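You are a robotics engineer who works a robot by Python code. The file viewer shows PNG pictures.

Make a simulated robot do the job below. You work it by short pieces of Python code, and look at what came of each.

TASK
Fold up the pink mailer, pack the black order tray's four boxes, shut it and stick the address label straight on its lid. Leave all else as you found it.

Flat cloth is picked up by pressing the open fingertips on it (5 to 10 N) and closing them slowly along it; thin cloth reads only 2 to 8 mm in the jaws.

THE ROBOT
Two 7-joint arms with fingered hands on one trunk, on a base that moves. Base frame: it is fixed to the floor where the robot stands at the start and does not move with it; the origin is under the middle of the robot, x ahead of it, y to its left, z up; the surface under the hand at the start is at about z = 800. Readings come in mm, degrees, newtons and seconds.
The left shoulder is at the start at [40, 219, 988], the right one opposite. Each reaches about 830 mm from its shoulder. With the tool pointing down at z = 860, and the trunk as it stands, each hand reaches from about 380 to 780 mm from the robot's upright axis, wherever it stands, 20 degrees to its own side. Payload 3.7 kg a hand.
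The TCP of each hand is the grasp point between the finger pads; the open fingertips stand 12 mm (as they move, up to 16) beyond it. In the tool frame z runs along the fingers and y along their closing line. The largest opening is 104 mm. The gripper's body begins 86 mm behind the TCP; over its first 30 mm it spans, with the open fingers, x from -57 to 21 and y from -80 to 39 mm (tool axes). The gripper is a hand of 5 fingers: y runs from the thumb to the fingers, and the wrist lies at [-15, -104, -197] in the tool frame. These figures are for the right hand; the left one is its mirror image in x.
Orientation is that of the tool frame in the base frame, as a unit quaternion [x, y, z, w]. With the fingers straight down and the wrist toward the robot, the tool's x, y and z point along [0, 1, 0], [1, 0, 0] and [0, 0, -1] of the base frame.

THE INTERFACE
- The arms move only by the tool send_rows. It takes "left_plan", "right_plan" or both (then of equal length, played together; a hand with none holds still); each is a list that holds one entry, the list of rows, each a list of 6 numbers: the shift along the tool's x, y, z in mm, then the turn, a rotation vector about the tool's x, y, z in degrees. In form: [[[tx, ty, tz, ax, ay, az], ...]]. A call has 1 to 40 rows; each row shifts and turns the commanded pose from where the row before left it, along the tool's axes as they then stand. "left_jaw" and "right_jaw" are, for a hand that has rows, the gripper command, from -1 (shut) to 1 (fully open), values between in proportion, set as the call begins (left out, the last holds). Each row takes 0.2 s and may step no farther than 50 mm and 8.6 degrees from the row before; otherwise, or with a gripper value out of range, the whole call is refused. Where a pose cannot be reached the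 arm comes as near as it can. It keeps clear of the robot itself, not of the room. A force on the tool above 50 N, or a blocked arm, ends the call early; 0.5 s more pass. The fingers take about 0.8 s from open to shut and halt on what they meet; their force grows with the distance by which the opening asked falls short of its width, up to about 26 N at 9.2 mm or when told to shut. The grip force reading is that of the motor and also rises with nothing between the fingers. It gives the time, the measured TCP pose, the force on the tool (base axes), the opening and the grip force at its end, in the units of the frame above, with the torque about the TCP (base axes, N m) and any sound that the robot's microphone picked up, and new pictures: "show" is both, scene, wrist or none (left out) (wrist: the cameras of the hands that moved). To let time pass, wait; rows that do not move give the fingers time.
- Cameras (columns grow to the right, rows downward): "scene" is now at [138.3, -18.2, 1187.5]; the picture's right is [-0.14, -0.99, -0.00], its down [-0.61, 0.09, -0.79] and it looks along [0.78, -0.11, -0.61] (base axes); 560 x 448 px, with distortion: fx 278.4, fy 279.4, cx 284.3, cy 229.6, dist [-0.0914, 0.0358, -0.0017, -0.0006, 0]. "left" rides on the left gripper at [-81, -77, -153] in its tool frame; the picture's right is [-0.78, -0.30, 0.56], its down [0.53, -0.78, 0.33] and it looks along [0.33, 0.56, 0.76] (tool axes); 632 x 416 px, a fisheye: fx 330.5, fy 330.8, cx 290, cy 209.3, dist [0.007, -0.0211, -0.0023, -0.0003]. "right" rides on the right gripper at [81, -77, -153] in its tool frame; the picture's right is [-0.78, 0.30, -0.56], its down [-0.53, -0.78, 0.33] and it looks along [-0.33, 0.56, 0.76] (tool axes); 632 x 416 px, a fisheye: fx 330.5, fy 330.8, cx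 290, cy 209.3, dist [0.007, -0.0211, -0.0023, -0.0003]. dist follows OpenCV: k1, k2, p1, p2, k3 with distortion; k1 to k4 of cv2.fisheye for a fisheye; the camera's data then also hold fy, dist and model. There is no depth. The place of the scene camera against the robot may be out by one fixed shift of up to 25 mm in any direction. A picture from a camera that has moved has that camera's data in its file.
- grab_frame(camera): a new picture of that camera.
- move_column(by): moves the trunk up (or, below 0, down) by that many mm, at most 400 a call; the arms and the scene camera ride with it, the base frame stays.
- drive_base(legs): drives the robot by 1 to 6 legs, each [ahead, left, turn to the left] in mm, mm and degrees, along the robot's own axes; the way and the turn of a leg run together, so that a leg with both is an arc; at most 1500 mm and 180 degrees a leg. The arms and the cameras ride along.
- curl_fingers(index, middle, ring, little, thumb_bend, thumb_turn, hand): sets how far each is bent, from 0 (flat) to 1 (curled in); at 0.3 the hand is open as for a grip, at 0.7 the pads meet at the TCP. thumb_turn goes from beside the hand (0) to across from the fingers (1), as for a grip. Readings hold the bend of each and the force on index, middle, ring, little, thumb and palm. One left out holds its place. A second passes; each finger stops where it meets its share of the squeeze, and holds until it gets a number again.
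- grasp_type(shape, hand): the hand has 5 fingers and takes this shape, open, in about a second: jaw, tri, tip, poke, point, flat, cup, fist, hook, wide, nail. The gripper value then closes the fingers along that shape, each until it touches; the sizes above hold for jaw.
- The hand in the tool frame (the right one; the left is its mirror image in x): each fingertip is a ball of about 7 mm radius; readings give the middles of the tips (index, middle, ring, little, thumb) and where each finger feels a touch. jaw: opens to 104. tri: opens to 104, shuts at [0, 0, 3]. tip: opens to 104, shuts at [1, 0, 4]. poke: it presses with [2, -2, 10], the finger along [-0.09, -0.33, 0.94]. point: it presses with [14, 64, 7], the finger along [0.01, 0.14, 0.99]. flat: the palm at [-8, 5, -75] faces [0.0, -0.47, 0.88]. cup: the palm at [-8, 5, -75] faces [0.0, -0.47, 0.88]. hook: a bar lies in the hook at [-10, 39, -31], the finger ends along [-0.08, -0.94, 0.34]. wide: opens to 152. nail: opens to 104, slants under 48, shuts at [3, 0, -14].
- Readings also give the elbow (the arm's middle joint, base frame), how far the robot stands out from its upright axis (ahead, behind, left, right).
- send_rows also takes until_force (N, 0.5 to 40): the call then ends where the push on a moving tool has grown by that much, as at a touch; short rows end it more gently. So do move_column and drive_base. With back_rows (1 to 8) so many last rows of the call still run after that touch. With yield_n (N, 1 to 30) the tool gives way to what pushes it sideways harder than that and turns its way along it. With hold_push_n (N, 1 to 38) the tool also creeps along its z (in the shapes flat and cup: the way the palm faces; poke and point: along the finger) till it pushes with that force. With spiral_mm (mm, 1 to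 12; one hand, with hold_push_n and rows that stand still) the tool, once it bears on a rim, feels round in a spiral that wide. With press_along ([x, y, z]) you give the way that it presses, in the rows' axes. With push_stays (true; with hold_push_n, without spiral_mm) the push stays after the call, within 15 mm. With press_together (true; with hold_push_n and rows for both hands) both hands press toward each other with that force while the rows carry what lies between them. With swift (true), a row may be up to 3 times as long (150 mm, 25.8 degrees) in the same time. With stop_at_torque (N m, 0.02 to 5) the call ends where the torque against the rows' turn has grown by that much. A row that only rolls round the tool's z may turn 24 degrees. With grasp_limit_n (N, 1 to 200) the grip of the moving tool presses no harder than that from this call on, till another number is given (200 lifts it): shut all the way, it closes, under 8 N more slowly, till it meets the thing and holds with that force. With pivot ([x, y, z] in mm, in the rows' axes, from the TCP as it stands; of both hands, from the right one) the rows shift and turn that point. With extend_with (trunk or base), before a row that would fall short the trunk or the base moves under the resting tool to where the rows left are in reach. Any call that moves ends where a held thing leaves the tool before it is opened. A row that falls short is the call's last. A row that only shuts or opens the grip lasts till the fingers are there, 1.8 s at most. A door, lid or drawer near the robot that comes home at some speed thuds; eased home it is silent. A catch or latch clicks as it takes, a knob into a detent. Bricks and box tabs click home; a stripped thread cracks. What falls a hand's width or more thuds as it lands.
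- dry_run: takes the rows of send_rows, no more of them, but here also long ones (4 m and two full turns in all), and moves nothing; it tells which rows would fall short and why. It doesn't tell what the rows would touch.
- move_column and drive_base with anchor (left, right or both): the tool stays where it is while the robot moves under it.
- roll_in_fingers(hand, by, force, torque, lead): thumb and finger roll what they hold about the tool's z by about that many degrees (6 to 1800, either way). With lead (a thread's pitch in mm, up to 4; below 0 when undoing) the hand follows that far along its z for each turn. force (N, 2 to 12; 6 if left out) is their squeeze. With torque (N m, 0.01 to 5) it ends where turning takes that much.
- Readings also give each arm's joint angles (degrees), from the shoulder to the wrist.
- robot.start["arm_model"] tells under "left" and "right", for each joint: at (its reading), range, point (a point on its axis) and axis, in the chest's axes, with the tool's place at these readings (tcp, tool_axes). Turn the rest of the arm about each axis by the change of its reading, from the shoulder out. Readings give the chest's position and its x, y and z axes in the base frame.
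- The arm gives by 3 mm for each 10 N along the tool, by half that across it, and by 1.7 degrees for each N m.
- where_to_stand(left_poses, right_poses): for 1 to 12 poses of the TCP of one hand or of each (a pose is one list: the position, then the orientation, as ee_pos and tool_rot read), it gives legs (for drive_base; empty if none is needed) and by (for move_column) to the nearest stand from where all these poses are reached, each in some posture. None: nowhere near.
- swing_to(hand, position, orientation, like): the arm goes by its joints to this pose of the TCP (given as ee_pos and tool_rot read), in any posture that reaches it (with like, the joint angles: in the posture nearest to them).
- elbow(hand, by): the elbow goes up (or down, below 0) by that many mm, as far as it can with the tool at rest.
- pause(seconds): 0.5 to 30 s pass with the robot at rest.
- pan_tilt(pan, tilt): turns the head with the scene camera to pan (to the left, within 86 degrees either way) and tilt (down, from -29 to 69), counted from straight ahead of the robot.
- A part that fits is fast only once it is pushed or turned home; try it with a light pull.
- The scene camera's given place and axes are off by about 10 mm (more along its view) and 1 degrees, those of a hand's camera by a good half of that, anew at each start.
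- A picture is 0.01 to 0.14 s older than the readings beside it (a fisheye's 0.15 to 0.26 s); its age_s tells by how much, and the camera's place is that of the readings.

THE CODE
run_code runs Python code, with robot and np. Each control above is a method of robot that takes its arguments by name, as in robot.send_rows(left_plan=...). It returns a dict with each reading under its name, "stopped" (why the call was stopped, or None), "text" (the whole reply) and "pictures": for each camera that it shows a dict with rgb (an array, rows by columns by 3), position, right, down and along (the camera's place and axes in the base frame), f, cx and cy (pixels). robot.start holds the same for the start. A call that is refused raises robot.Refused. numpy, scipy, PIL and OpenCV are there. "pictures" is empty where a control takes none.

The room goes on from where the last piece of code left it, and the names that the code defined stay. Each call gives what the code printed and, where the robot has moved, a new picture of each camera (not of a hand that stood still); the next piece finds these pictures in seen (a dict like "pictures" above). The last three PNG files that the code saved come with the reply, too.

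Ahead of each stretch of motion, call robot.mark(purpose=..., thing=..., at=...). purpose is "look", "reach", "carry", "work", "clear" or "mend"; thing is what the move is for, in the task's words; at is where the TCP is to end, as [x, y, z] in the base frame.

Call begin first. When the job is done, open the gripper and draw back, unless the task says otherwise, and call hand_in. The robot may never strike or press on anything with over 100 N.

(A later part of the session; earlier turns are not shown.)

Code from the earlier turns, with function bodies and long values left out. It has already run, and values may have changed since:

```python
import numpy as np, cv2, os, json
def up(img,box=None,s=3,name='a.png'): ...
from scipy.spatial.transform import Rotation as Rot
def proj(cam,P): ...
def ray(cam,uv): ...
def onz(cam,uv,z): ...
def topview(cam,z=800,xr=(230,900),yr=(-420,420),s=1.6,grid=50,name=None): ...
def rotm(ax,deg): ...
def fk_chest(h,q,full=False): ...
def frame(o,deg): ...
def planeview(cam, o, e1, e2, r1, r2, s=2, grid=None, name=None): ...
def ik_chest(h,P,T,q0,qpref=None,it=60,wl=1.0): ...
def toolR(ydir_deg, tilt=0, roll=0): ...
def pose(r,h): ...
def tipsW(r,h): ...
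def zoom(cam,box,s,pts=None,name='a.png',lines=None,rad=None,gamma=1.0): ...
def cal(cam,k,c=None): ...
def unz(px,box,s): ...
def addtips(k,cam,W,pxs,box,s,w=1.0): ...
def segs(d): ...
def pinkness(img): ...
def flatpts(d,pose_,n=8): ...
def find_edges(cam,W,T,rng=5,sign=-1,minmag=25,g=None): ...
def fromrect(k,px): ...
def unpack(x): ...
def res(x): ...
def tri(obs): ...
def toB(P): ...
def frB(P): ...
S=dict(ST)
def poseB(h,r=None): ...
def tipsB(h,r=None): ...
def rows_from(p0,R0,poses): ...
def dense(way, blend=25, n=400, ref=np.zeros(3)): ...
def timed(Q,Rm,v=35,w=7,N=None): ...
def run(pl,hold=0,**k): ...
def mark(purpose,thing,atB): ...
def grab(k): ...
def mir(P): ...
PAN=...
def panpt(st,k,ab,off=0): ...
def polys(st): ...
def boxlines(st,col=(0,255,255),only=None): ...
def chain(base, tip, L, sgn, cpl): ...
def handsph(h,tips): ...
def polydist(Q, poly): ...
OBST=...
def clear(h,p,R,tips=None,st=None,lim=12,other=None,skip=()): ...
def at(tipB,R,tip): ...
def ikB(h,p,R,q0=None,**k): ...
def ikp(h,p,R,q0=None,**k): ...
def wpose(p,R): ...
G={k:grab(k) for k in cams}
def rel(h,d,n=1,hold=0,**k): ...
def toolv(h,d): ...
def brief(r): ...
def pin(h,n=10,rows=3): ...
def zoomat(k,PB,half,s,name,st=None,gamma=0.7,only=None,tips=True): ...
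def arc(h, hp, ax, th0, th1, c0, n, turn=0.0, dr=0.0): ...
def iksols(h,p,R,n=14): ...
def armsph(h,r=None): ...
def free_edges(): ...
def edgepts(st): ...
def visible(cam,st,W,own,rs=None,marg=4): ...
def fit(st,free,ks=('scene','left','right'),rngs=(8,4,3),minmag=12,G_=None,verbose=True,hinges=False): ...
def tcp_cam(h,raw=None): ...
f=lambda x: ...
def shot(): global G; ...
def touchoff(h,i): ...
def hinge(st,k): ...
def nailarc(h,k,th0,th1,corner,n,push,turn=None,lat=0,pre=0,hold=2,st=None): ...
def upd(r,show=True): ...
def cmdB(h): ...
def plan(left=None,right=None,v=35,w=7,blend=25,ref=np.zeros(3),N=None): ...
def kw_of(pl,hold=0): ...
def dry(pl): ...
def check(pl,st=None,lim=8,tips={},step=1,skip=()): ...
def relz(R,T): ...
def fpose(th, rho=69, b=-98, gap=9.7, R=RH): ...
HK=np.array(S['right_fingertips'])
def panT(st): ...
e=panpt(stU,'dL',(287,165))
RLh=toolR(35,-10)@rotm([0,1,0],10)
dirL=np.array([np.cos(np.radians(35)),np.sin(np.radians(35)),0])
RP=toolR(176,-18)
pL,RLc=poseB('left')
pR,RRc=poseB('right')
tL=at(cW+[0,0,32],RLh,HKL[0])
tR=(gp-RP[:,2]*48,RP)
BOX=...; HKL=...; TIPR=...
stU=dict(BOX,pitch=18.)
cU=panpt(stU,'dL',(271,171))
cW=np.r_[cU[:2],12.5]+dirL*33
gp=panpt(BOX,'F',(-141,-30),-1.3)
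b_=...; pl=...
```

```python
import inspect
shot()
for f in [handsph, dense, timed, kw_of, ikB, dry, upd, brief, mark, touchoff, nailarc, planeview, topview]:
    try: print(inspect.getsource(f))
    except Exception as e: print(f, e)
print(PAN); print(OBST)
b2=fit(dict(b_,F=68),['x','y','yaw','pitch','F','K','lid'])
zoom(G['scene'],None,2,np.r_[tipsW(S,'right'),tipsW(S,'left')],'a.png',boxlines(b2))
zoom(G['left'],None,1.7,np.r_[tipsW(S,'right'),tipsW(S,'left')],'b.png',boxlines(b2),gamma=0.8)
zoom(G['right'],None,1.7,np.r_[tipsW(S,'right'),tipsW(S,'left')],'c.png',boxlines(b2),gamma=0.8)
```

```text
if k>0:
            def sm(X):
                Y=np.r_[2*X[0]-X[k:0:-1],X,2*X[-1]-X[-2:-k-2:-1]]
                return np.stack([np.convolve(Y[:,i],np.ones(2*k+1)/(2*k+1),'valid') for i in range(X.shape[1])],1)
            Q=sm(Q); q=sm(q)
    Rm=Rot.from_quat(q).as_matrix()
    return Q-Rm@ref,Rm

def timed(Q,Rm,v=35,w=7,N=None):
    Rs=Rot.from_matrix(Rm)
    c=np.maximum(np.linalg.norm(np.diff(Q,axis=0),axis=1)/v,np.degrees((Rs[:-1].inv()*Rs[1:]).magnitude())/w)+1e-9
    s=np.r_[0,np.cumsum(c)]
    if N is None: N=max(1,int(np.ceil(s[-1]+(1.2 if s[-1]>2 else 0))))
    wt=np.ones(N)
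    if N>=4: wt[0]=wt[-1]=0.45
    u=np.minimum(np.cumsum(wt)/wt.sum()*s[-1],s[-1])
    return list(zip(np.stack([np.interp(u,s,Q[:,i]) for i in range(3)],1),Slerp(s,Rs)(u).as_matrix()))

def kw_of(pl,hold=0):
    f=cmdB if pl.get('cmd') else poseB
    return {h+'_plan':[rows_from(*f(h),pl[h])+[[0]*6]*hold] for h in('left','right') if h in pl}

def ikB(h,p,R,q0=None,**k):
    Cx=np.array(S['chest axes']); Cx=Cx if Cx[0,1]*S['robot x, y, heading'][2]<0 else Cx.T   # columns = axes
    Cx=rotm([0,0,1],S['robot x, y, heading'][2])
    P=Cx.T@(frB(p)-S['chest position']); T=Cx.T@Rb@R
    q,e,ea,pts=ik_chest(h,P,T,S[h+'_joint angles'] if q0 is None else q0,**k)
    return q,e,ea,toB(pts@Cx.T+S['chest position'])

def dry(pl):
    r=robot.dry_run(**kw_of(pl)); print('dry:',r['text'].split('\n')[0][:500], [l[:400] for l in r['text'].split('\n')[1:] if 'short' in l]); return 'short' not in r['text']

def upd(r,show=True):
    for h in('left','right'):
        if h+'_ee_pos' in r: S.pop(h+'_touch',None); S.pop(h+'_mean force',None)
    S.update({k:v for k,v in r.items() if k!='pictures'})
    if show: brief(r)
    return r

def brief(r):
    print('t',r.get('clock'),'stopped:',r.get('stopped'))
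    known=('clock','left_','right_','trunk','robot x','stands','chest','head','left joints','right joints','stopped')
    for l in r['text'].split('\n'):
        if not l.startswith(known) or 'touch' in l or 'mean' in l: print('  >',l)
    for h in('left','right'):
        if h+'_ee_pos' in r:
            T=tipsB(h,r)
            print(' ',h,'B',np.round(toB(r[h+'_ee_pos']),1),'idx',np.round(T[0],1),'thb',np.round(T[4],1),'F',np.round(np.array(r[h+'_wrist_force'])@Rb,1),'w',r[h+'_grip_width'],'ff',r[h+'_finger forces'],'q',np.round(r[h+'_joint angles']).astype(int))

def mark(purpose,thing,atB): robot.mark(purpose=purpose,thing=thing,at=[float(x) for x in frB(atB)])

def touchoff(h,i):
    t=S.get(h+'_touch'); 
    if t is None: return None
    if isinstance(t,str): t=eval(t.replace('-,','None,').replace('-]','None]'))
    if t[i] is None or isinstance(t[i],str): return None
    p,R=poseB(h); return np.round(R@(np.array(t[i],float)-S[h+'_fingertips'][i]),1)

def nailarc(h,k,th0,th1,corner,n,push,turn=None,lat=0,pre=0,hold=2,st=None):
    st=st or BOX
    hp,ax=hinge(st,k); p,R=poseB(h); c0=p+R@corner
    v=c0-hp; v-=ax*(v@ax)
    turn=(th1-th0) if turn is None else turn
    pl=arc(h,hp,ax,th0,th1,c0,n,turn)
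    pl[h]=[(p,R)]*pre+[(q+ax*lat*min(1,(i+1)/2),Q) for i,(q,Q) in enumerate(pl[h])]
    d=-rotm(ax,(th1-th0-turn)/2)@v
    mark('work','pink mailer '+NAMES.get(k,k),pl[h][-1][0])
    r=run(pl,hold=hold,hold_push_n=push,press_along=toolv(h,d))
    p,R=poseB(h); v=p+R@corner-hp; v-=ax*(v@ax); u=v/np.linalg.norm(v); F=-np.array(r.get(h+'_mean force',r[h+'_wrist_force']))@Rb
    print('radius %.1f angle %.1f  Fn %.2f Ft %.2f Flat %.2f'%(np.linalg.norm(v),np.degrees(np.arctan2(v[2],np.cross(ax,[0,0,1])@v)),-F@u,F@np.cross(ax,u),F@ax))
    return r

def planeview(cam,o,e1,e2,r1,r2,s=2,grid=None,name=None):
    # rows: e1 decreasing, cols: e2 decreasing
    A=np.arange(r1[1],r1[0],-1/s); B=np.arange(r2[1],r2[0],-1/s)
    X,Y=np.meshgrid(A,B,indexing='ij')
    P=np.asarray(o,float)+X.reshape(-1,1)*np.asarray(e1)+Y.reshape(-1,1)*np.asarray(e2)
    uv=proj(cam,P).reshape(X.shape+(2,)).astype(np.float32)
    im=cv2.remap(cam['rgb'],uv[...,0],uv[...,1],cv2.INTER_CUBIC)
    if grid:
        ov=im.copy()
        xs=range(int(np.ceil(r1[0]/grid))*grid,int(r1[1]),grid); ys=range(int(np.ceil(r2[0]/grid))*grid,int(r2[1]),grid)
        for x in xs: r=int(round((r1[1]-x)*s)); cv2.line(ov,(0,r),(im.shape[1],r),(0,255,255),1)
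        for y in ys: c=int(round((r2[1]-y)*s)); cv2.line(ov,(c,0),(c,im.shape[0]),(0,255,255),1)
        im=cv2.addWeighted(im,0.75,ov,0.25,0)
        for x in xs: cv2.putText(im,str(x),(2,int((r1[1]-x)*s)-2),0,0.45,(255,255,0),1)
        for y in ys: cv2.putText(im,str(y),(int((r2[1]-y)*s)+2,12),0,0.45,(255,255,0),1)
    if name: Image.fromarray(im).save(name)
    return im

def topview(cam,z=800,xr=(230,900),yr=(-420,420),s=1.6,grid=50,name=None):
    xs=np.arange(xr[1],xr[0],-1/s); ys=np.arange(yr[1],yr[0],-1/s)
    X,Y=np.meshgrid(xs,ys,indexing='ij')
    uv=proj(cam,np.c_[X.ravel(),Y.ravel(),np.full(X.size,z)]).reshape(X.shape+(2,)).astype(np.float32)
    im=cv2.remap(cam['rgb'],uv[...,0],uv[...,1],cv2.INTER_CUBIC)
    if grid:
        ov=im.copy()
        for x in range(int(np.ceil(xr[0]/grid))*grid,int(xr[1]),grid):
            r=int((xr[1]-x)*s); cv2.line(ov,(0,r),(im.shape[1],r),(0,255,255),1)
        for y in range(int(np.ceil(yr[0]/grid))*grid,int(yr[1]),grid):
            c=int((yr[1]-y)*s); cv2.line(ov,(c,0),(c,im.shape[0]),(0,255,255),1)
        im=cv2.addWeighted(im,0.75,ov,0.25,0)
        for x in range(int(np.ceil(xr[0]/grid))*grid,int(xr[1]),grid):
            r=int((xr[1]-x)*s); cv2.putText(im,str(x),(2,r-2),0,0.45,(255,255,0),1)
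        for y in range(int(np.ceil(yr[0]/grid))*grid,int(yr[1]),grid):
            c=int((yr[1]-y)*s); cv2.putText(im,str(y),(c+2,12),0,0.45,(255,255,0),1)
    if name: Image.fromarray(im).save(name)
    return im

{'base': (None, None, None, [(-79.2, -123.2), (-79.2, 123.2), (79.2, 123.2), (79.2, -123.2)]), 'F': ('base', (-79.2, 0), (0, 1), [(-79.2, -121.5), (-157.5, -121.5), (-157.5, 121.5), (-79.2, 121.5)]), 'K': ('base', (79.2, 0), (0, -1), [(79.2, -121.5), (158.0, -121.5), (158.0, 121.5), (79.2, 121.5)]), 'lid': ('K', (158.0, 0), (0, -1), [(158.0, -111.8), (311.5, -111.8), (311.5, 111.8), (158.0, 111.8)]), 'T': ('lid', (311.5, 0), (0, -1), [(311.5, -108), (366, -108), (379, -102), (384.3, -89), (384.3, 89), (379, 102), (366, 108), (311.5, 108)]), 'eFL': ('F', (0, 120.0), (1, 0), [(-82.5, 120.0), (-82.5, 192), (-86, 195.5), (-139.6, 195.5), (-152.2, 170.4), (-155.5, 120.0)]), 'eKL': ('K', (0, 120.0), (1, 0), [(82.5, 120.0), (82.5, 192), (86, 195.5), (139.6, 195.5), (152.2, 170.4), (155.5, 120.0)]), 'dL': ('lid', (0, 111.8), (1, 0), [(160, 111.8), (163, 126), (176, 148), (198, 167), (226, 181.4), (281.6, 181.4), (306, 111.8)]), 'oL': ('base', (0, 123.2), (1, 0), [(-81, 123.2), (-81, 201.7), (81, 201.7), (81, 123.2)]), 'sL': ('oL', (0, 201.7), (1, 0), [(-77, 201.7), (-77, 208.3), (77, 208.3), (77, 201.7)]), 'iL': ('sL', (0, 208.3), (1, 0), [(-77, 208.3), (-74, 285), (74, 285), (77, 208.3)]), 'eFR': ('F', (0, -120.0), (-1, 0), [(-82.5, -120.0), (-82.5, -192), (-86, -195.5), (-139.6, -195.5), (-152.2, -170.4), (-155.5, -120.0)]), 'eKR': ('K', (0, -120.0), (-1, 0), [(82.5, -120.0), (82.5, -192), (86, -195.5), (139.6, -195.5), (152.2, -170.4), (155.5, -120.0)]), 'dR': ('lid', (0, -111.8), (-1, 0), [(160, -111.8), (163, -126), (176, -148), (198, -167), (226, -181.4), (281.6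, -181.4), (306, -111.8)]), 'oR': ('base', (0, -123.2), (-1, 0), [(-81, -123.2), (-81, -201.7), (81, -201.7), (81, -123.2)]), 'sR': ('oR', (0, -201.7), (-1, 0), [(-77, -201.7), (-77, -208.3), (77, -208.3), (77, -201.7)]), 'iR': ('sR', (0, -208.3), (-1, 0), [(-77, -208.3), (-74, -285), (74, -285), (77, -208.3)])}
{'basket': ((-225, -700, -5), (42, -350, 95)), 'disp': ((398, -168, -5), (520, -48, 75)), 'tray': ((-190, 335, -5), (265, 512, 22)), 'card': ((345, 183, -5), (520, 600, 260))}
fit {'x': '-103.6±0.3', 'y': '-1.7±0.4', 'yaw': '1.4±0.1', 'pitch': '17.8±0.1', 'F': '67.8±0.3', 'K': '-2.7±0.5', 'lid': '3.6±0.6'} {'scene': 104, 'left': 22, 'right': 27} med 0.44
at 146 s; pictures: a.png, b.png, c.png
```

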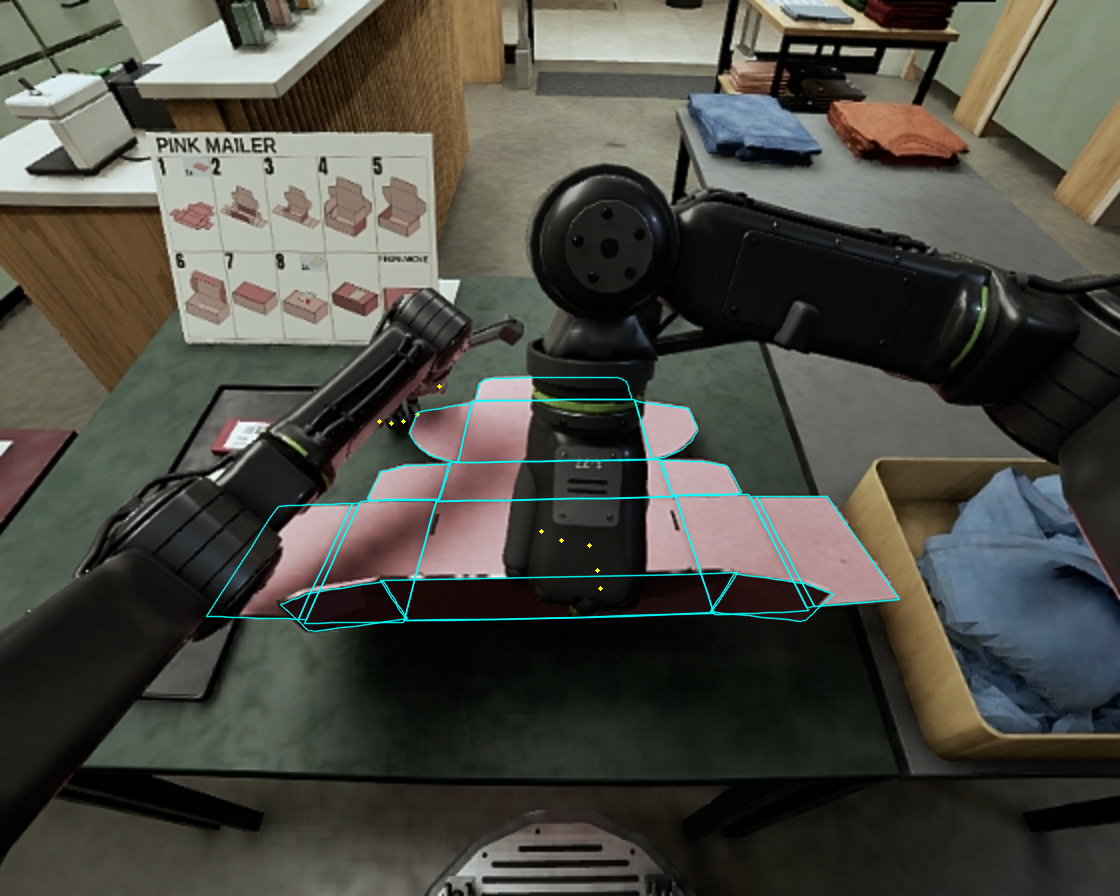

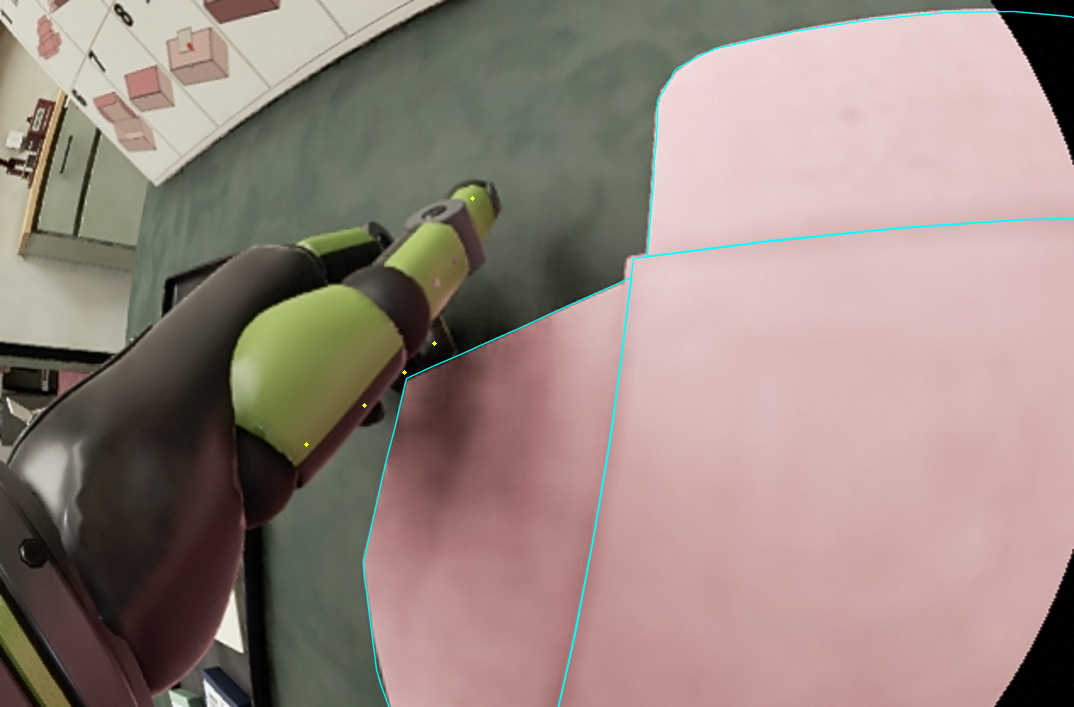

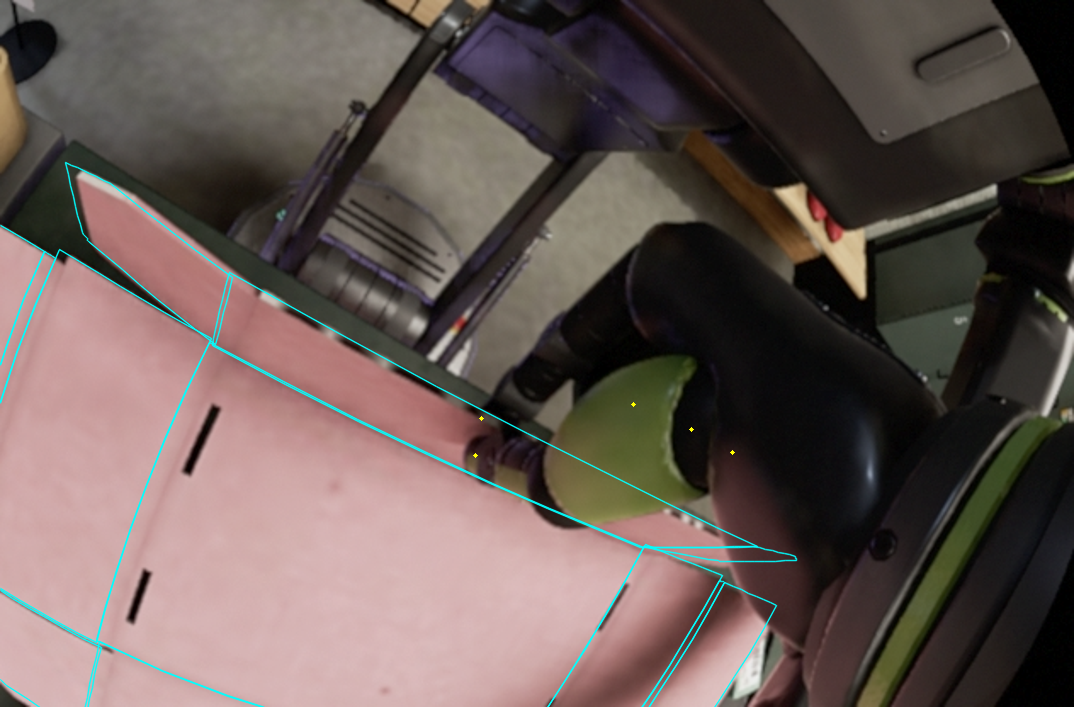

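```python
print('corner',panpt(b2,'dL',(281.6,181.4)),'target',panpt(b2,'dL',(271,171)), 'dL a', panpt(b2,'dL',(226,181.4)), panpt(b2,'dL',(306,111.8)))
print(np.round(tipsB('left'),1)); print(poseB('left')[0],cmdB('left')[0]); print(dirL)
print(np.round(HKL,1))
print(np.round(RLh,2))
for d in (15,20,25,30,35):
    p,R=poseB('left'); print(d, clear('left',p-dirL*d,R,st=b2,lim=15))
for k in ['left_finger bends','left_bends']: print(S.get(k))
print([k for k in S])
```

```text
corner [178.46397138 186.81652221  29.54243012] target [168.58876486 176.16517878  32.63260478] dL a [125.2958443  185.48095207  45.75127079] [203.54452993 117.8245842   22.42919789]
[[190.9 193.   12.1]
 [181.6 211.4   8.4]
 [169.2 223.4  16.4]
 [154.5 231.2  36.1]
 [231.7 166.3  26.5]]
[155.19549913 181.73941995   2.8303485 ] [155.19549913 181.73941995   2.8303485 ]
[0.81915204 0.57357644 0.        ]
[[ -8.1  33.7 -17. ]
 [ 11.4  37.  -10.2]
 [ 29.4  32.3 -14.4]
 [ 47.1  21.4 -29.6]
 [-49.4  49.3 -42.1]]
[[-0.54  0.81 -0.24]
 [ 0.82  0.56  0.04]
 [ 0.17 -0.17 -0.97]]
15 {'dL': ('i2', 8.1), 'table': ('m2', 3.0)}
20 {'dL': ('i1', 5.7), 'table': ('m2', 3.0)}
25 {'dL': ('i1', 1.8), 'table': ('m2', 3.0)}
30 {'dL': ('i1', -2.6), 'table': ('m2', 3.0)}
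35 {'dL': ('i1', -7.1), 'table': ('m2', 3.0)}
None
None
['stopped', 'text', 'clock', 'left_ee_pos', 'left_tool_rot', 'left_wrist_force', 'left_wrist_torque', 'left_grip_width', 'left_finger_force', 'left_shape', 'left_bend', 'left_finger forces', 'left_fingertips', 'left_joint angles', 'left_elbow', 'right_ee_pos', 'right_tool_rot', 'right_wrist_force', 'right_wrist_torque', 'right_grip_width', 'right_finger_force', 'right_shape', 'right_bend', 'right_finger forces', 'right_fingertips', 'right_joint angles', 'right_elbow', 'trunk travel left (down, up)', 'robot x, y, heading', 'stands out', 'chest position', 'chest axes', 'head pan, tilt', 'pictures', 'arm_model', "left joints allow a turn about the tool's z of", "right joints allow a turn about the tool's z of", 'stopped in row 5 (left hand)', 'left_still pressing with', 'stopped in row 7 (right hand)', 'stopped in row 8 (right hand)', 'stopped in row 3 (left hand)', 'right_touch']
at 146 s; pictures: none, as the robot has not moved
```

```python
p,R=cmdB('left')
tgt=p-dirL*25+np.array([0,0,-1.0])
mark('reach','pink mailer lid (under the left dust flap)',tgt)
pl=plan(left=[(tgt,R)],v=12)
r=run(pl,hold=1)
shot()
zoom(G['left'],None,1.7,np.r_[tipsW(S,'right'),tipsW(S,'left')],'b.png',boxlines(b2),gamma=0.8)
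zoomat('scene',(170,175,20),(60,45),8,'a.png',b2)
```

```text
t 147.1 stopped: None
  > right_touch: [[0.9, 1.0, 5.0], -, -, -, [-0.2, -3.1, 1.7]]
  left B [135.  166.8   0.7] idx [170.7 178.2   9.9] thb [211.5 151.6  24.2] F [0.1 0.  0. ] w 40.0 ff [0.0, 0.1, 0.0, 0.0, 0.1, 0.0] q [ 52  10 -48  58  12 -90  62]
  right B [-162.1  -29.   208.3] idx [-166.   -31.   204.3] thb [-153.3  -29.2  207.1] F [ 0.4  0.4 -0.2] w 0.0 ff [11.2, 0.1, 0.0, 0.0, 11.1, 0.1] q [ 83  18 -77 110 113 -99 -81]
at 147 s; pictures: scene, left, b.png, a.png
```

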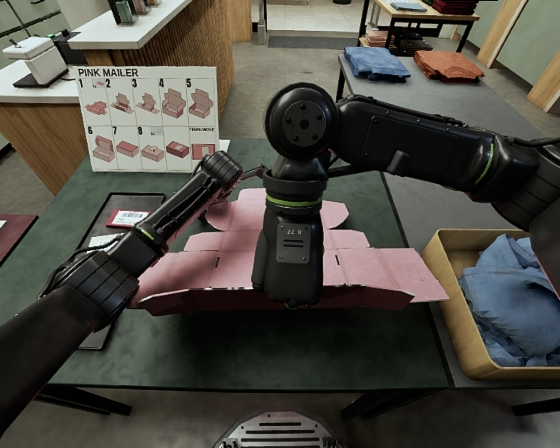

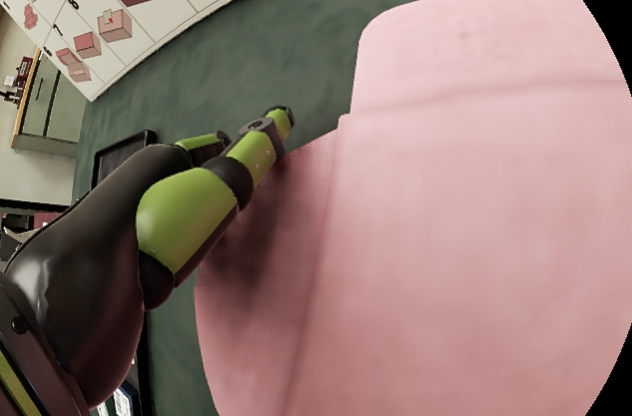

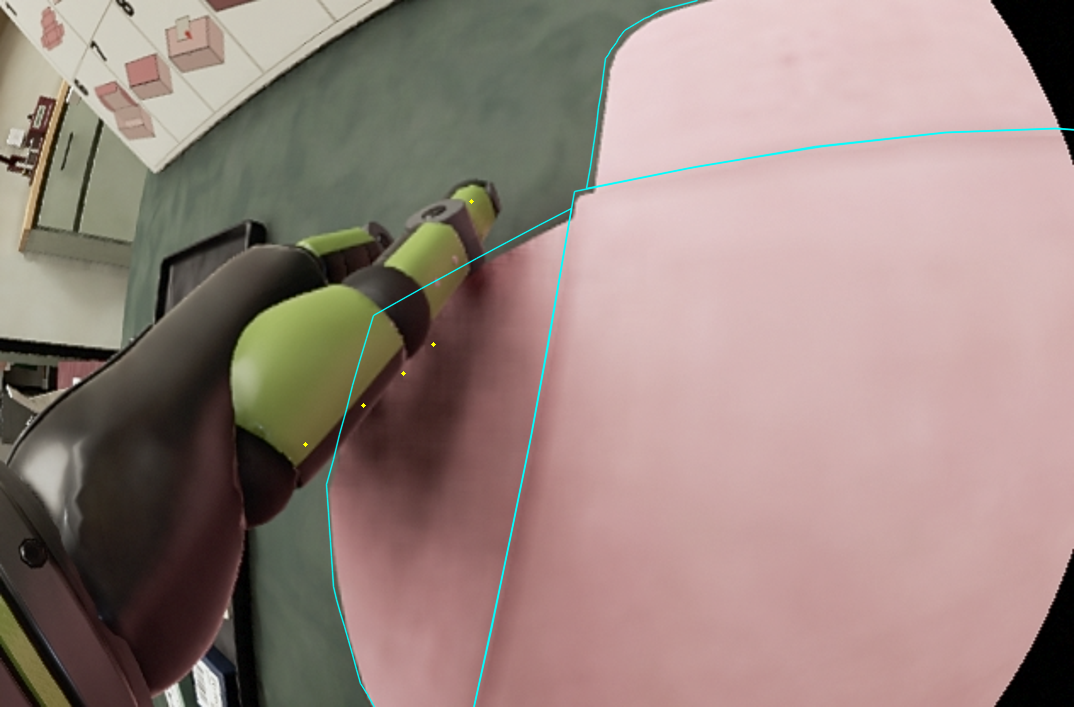

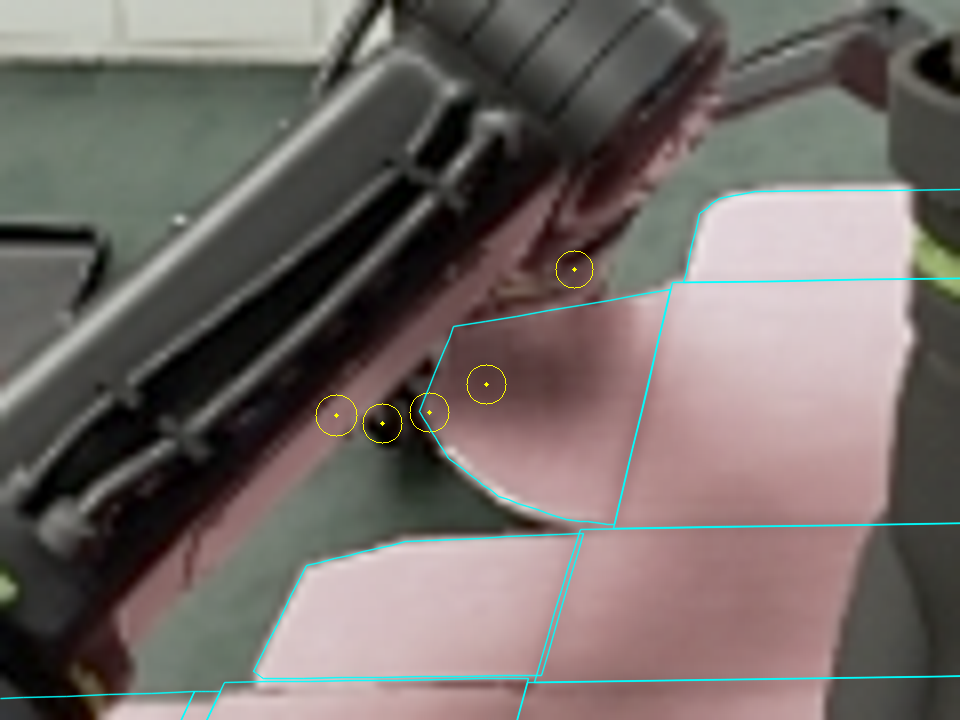

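```python
pR,RR=poseB('right')
off=pR-panpt(b2,'F',(-141,-30)); print(off)
way=[]
for pt in (12,6,0):
    f=1-pt/17.8
    st=dict(b2,pitch=pt,F=79-0.63*pt,x=-103.6+1.5*f)
    q=panpt(st,'F',(-141,-30))+off
    way.append((q,rotm([0,1,0],0.4*pt)@RP)); print(pt,np.round(q,1), np.round(panpt(dict(st,K=0,lid=0),'dL',(281.6,181.4)),1))
print(np.round(Rot.from_matrix(RR.T@rotm([0,1,0],0.4*18)@RP).as_rotvec(degrees=True),1))
print(np.round(TIPR,1)); print(np.round(S['right_fingertips'],1))
# candidate pin poses, shut tip hand, tilted
TS=np.array(S['right_fingertips'])
stK=lambda K:dict(BOX,x=-102,K=K,lid=0)
for hd,tl,pa,pb in [(90,0,-30,-60),(90,20,-30,-70),(90,30,-40,-100),(110,20,-30,-70),(130,10,-30,-70),(176,0,-10,-60)]:
    Rp=toolR(hd,tl); pp=at((-102+pa,pb,7.5),Rp,TS[0])[0]
    print(hd,tl,np.round(pp,1),np.round((TS@Rp.T+pp)[:,2],1),np.round(ikB('right',pp,Rp)[0]),np.round(ikB('right',pp,Rp)[1],1))
    for K in (90,100,110,120): print('   ',K,clear('right',pp,Rp,st=stK(K),lim=10))
```

```text
[0.94419543 4.19334161 5.60092899]
12 [-176.3  -29.4  162.6] [176.6 186.8  21.2]
6 [-186.   -29.7  114.4] [175.2 186.7  10.7]
0 [-190.6  -29.8   65.6] [174.9 186.7   0. ]
[-0.2  0.4 -0. ]
[[  0.6  55.9   2.9]
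 [ -9.4  -1.3 -43.5]
 [-25.1  -6.4 -52.9]
 [-38.   -8.2 -56.3]
 [  6.1 -55.7   3.5]]
[[  2.2   4.5   3.2]
 [ -7.9  -3.3 -59.1]
 [-24.8  -3.4 -65.5]
 [-36.7  -5.7 -71.4]
 [ -0.4  -8.4   2.9]]
90 0 [-129.8  -64.5   10.7] [ 7.5 69.8 76.2 82.1  7.8] [ 44.  44. -72. 114.  72. -55. -30.] 0.0
    90 {'base': ('i2', 0.5), 'table': ('i2', 2.1)}
    100 {'base': ('i2', 0.5), 'dR': ('wrist', 9.1), 'table': ('i2', 2.1)}
    110 {'base': ('i2', 0.5), 'lid': ('wrist', -2.1), 'dR': ('wrist', -25.2), 'table': ('i2', 2.1)}
    120 {'base': ('i2', 0.5), 'lid': ('wrist', -19.8), 'T': ('wrist', 5.9), 'dR': ('wrist', -40.7), 'table': ('i2', 2.1)}
90 20 [-129.8  -75.3    9. ] [ 7.5 63.4 69.4 74.1  3.4] [ 24.  48. -53. 108.  96. -48. -64.] 0.0
    90 {'base': ('t2', -3.6), 'table': ('t2', -2.0)}
    100 {'base': ('t2', -3.6), 'table': ('t2', -2.0)}
    110 {'base': ('t2', -3.6), 'dR': ('wrist', 4.4), 'table': ('t2', -2.0)}
    120 {'base': ('t2', -3.6), 'lid': ('palm', -10.4), 'dR': ('wrist', -20.7), 'table': ('t2', -2.0)}
90 30 [-139.8 -105.5    8. ] [ 7.5 57.6 63.  67.   1.3] [  6.  42. -29. 103. 105. -61. -81.] 0.0
    90 {'base': ('t2', -5.7), 'oR': ('t2', -0.2), 'table': ('t2', -4.1)}
    100 {'base': ('t2', -5.7), 'oR': ('t2', -0.2), 'table': ('t2', -4.1)}
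    110 {'base': ('t2', -5.7), 'oR': ('t2', -0.2), 'table': ('t2', -4.1)}
    120 {'base': ('t2', -5.7), 'dR': ('palm', 2.5), 'oR': ('t2', -0.2), 'table': ('t2', -4.1)}
110 20 [-128.1  -74.2    9. ] [ 7.5 63.4 69.4 74.1  3.4] [ 31.  39. -53.  96. 104. -70. -79.] 0.0
    90 {'base': ('t2', -3.6), 'dR': ('wrist', 4.8), 'table': ('t2', -2.0)}
    100 {'base': ('t2', -3.6), 'dR': ('wrist', -16.9), 'table': ('t2', -2.0)}
    110 {'base': ('t2', -3.6), 'lid': ('palm', -7.6), 'dR': ('wrist', -35.7), 'table': ('t2', -2.0)}
    120 {'base': ('t2', -3.6), 'lid': ('palm', -15.0), 'dR': ('thenar', -26.4), 'table': ('t2', -2.0)}
130 10 [-127.1  -72.4    9.9] [ 7.5 67.5 73.8 79.2  5.6] [ 48.  35. -70.  92. 104. -77. -85.] 0.0
    90 {'base': ('t2', -1.4), 'lid': ('wrist', -0.8), 'dR': ('wrist', -42.0), 'table': ('t2', 0.2)}
    100 {'base': ('t2', -1.4), 'lid': ('wrist', -16.1), 'dR': ('wrist', -41.7), 'table': ('t2', 0.2)}
    110 {'base': ('t2', -1.4), 'lid': ('palm', -18.2), 'dR': ('thenar', -26.1), 'table': ('t2', 0.2)}
    120 {'base': ('t2', -1.4), 'lid': ('thenar', -21.9), 'dR': ('thenar', -22.9), 'table': ('t2', 0.2)}
176 0 [-107.4  -58.1   10.7] [ 7.5 69.8 76.2 82.1  7.8] [  68.   17.  -93.   80.  105.  -91. -114.] 0.0
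    90 {'base': ('i2', 0.5), 'lid': ('wrist', -44.1), 'T': ('wrist', -17.9), 'dR': ('cam', -22.3), 'table': ('i2', 2.1)}
    100 {'base': ('i2', 0.5), 'lid': ('wrist', -28.7), 'dR': ('cam', -5.6), 'table': ('i2', 2.1)}
    110 {'base': ('i2', 0.5), 'lid': ('thenar', -22.3), 'table': ('i2', 2.1)}
    120 {'base': ('i2', 0.5), 'K': ('t0', 4.5), 'lid': ('palm', -16.6), 'table': ('i2', 2.1)}
at 147 s; pictures: none, as the robot has not moved
```

```python
way=[]
for pt in (12,6,0):
    f=1-pt/17.8
    st=dict(b2,pitch=pt,F=79-0.63*pt,x=-103.6+3.5*f)
    way.append((panpt(st,'F',(-141,-30))+off*[1,1,1-0.2*f],rotm([0,1,0],0.4*pt)@RP))
pl=plan(right=way,v=28)
print(len(pl['right']),np.round(pl['right'][-1][0],1))
mark('carry','pink mailer (set its front down)',pl['right'][-1][0])
r=run(pl,hold=1)
shot()
b3=fit(dict(b2,pitch=0,F=79,x=-100,K=2,lid=1,dL=3),['x','y','yaw','F','K','lid','dL','roll'])
zoom(G['scene'],None,2,np.r_[tipsW(S,'right'),tipsW(S,'left')],'a.png',boxlines(b3))
zoom(G['left'],None,1.7,np.r_[tipsW(S,'right'),tipsW(S,'left')],'b.png',boxlines(b3),gamma=0.8)
```

```text
7 [-188.6  -29.8   64.5]
t 148.9 stopped: None
  > left_touch: [[-7.4, 44.8, -31.3], -, -, -, -]
  > right_touch: [[0.9, 0.4, 3.8], -, -, -, [-0.4, -1.6, 2.5]]
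  left B [134.2 167.1   2.2] idx [169.9 178.5  11.4] thb [210.7 152.   25.7] F [ 0.8 -0.1 -1.6] w 39.9 ff [0.8, 0.1, 0.0, 0.0, 0.1, 0.0] q [ 53  10 -49  58  14 -90  62]
  right B [-189.9  -30.1   63.2] idx [-193.3  -32.1   58.8] thb [-183.   -31.1   62.6] F [-0.2 -0.1 -0.3] w 0.0 ff [11.4, 0.0, 0.0, 0.0, 10.7, 0.0] q [ 70  19 -92 116  88 -87 -80]
fit {'x': '-93.9±0.4', 'y': '5.0±0.7', 'yaw': '0.7±0.1', 'F': '74.4±0.4', 'K': '5.4±1.3', 'lid': '-0.7±1.8', 'dL': '5.0±5.1', 'roll': '-0.1±0.3'} {'scene': 101, 'left': 4, 'right': 29} med 0.67
at 149 s; pictures: scene, right, a.png, b.png
```

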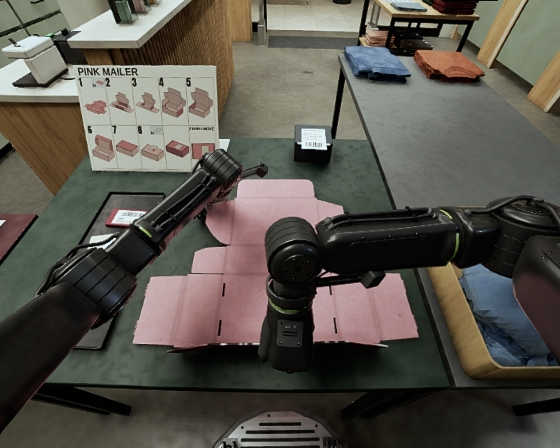

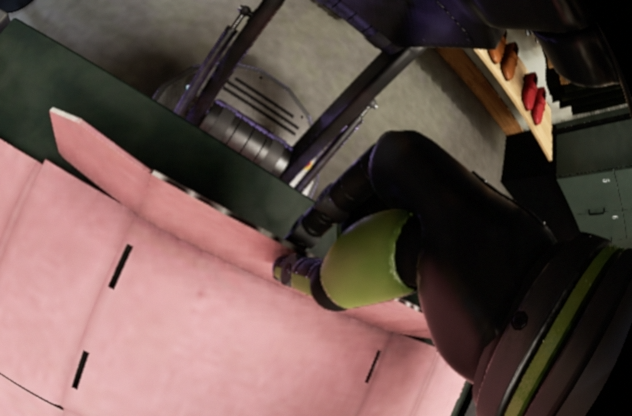

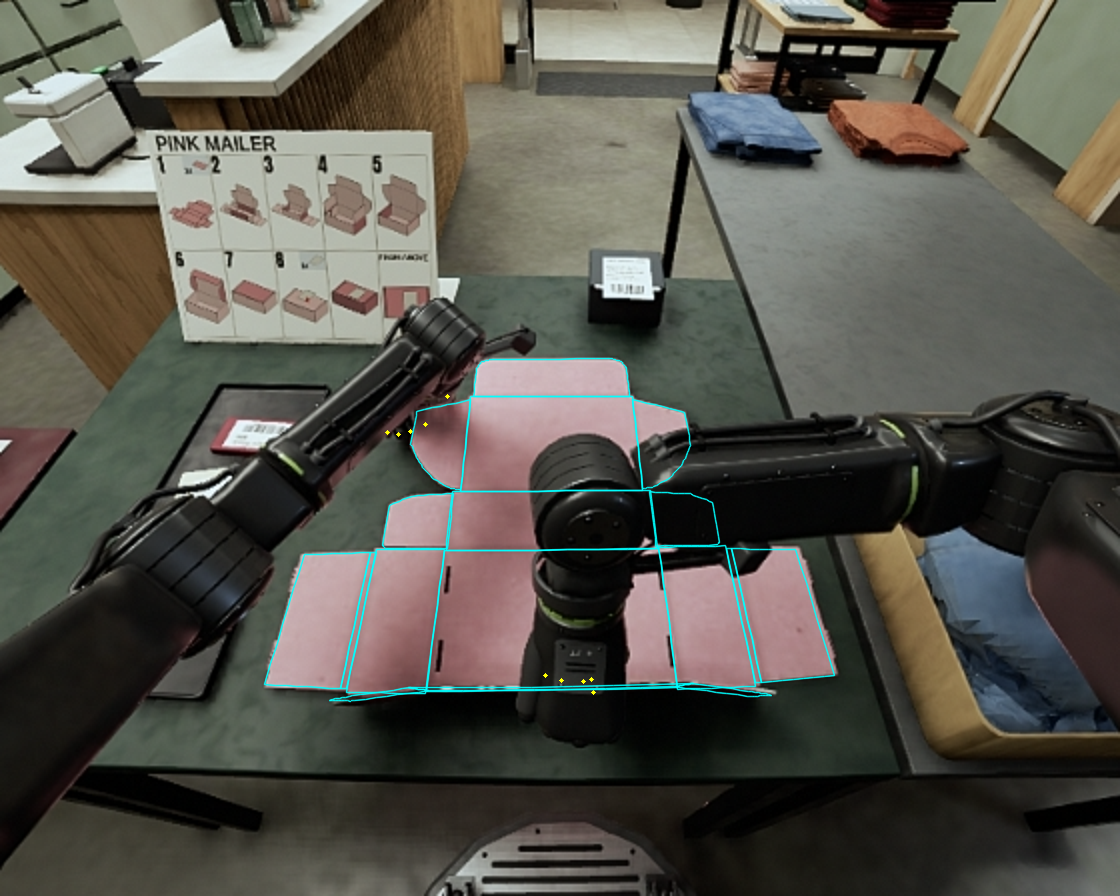

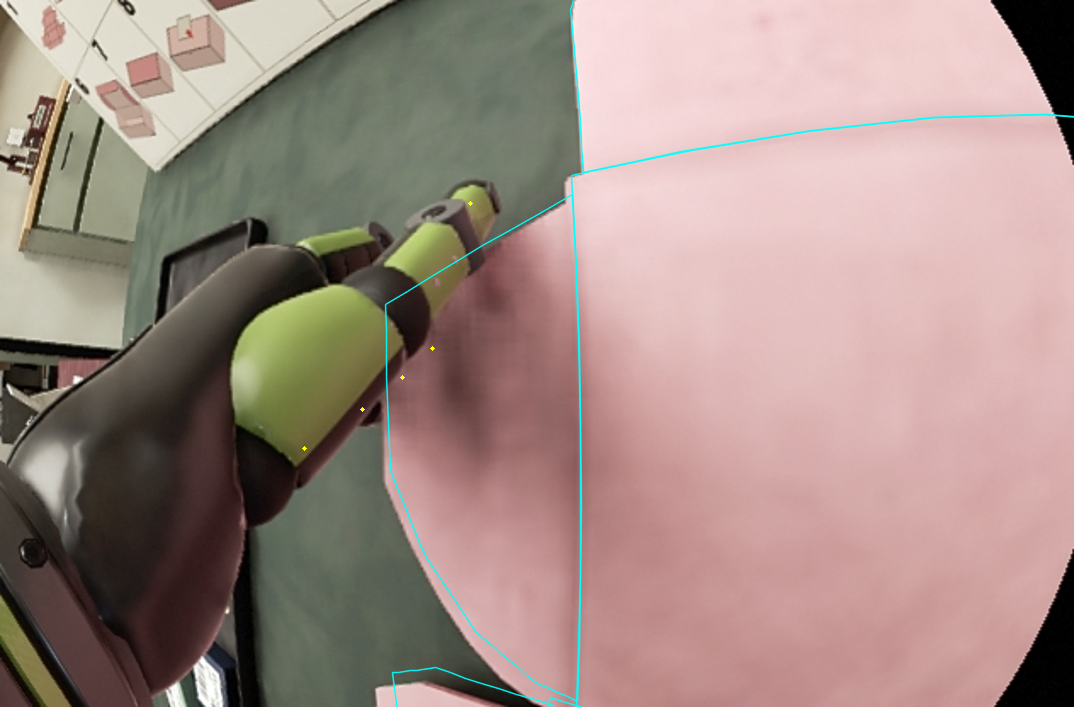

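```python
BOX.update(x=-96,y=3,yaw=0.7,F=78,K=5,lid=0,dL=3)
T70=np.array(TIPR,float); T70[0]=[1.2,39,4]; T70[4]=[4,-39,4.5]
Rp=toolR(90,0); pin1=at((-112,-58,7.5),Rp,T70[0])[0]; print(pin1)
p,R=cmdB('right')
way=[(p+[2,0,42],toolR(168,-13)),(np.array([-150,-60,105]),toolR(130,-5)),(pin1+[-3,0,55],toolR(97,0)),(pin1+[0,0,9],Rp)]
pl=plan(right=way,v=30,w=8)
print(len(pl['right'])); check(pl,BOX,tips={'right':T70}); dry(pl)
```

```text
[-110.8  -97.    11.5]
13
near: {}
dry: every row is in reach []
at 149 s; pictures: scene
```

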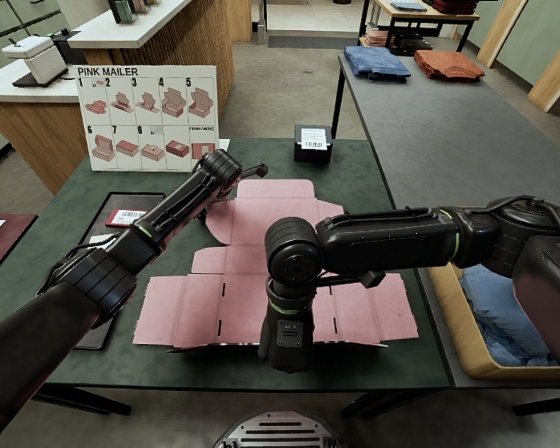

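```python
p,R=cmdB('right')
pl['right']=[(p+[0,0,1.0],R)]+pl['right']
mark('reach','pink mailer base (to hold it down)',pin1)
r=run(pl,right_jaw=0.35,grasp_limit_n=200)
print(np.round(tipsB('right'),1))
```

```text
t 152.3 stopped: None
  > left_touch: [[-7.6, 43.1, -26.7], -, -, -, -]
  left B [134.5 166.7   1.8] idx [170.2 178.1  11. ] thb [211.  151.5  25.3] F [-0.1 -0.2 -0.3] w 39.9 ff [0.5, 0.1, 0.0, 0.0, 0.0, 0.0] q [ 53  10 -49  58  14 -90  62]
  right B [-109.3  -95.8   20.1] idx [-109.4  -54.2   16.4] thb [-109.  -139.1   16.5] F [-1.  -0.  -0.1] w 70.8 ff [0.0, 0.1, 0.0, 0.0, 0.0, 0.1] q [ 53  49 -79 112  82 -51 -37]
[[-109.4  -54.2   16.4]
 [-101.4  -99.8   68. ]
 [ -84.9 -103.2   75.5]
 [ -73.2 -105.5   82.3]
 [-109.  -139.1   16.5]]
at 152 s; pictures: scene, right
```

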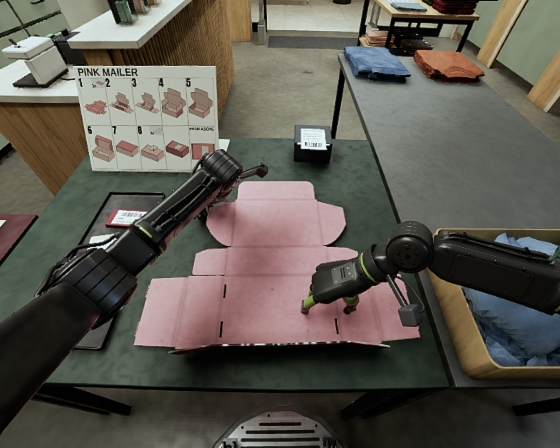

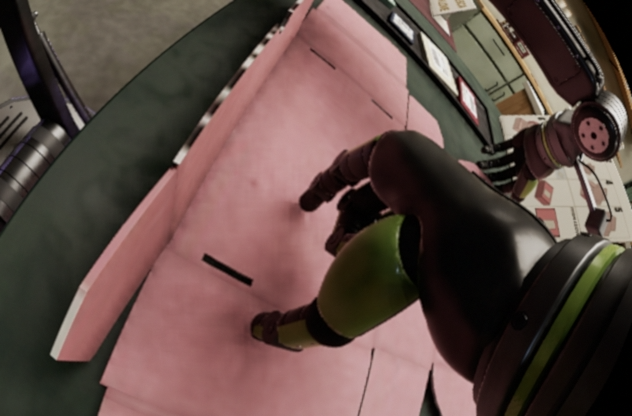

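```python
mark('work','pink mailer base (hold it down)',pin1)
r=pin('right',22,3)
shot()
b3=fit(dict(BOX,K=5,lid=1,dL=3),['x','y','yaw','F','K','lid','dL','eFL','eFR'])
zoom(G['scene'],(100,140,460,400),3,np.r_[tipsW(S,'right'),tipsW(S,'left')],'a.png',boxlines(b3))
zoom(G['left'],None,1.7,np.r_[tipsW(S,'right'),tipsW(S,'left')],'b.png',boxlines(b3),gamma=0.8)
zoom(G['right'],None,1.7,np.r_[tipsW(S,'right'),tipsW(S,'left')],'c.png',boxlines(b3),gamma=0.8)
```

```text
t 153.4 stopped: None
  > left_mean force: [0.08, -0.19, -0.62]
  > left_touch: [[-7.6, 41.3, -25.9], -, -, -, -]
  > right_mean force: [-0.64, -0.54, 9.82]
  > right_touch: [[3.1, 45.5, 10.8], -, -, -, [3.0, -50.1, 10.6]]
  left B [134.6 167.1   1.3] idx [169.5 178.2   9.5] thb [211.1 151.9  24.8] F [-0.1 -0.6  0.2] w 39.9 ff [0.7, 0.0, 0.1, 0.0, 0.0, 0.1] q [ 53  10 -49  57  14 -90  62]
  right B [-108.3  -95.3   11.3] idx [-108.8  -54.5    7.1] thb [-107.7 -140.6    7.8] F [-1.5 -1.9 18.2] w 69.6 ff [9.5, 0.0, 0.1, 0.1, 8.8, 0.0] q [ 52  48 -80 111  82 -50 -38]
fit {'x': '-96.9±0.4', 'y': '-1.7±0.4', 'yaw': '1.8±0.1', 'F': '74.7±0.3', 'K': '3.5±0.6', 'lid': '1.9±0.9', 'dL': '4.1±1.0', 'eFL': '-0.4±0.6', 'eFR': '-7.3±0.9'} {'scene': 117, 'left': 17, 'right': 38} med 0.43
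at 153 s; pictures: scene, right, a.png, b.png, c.png
```

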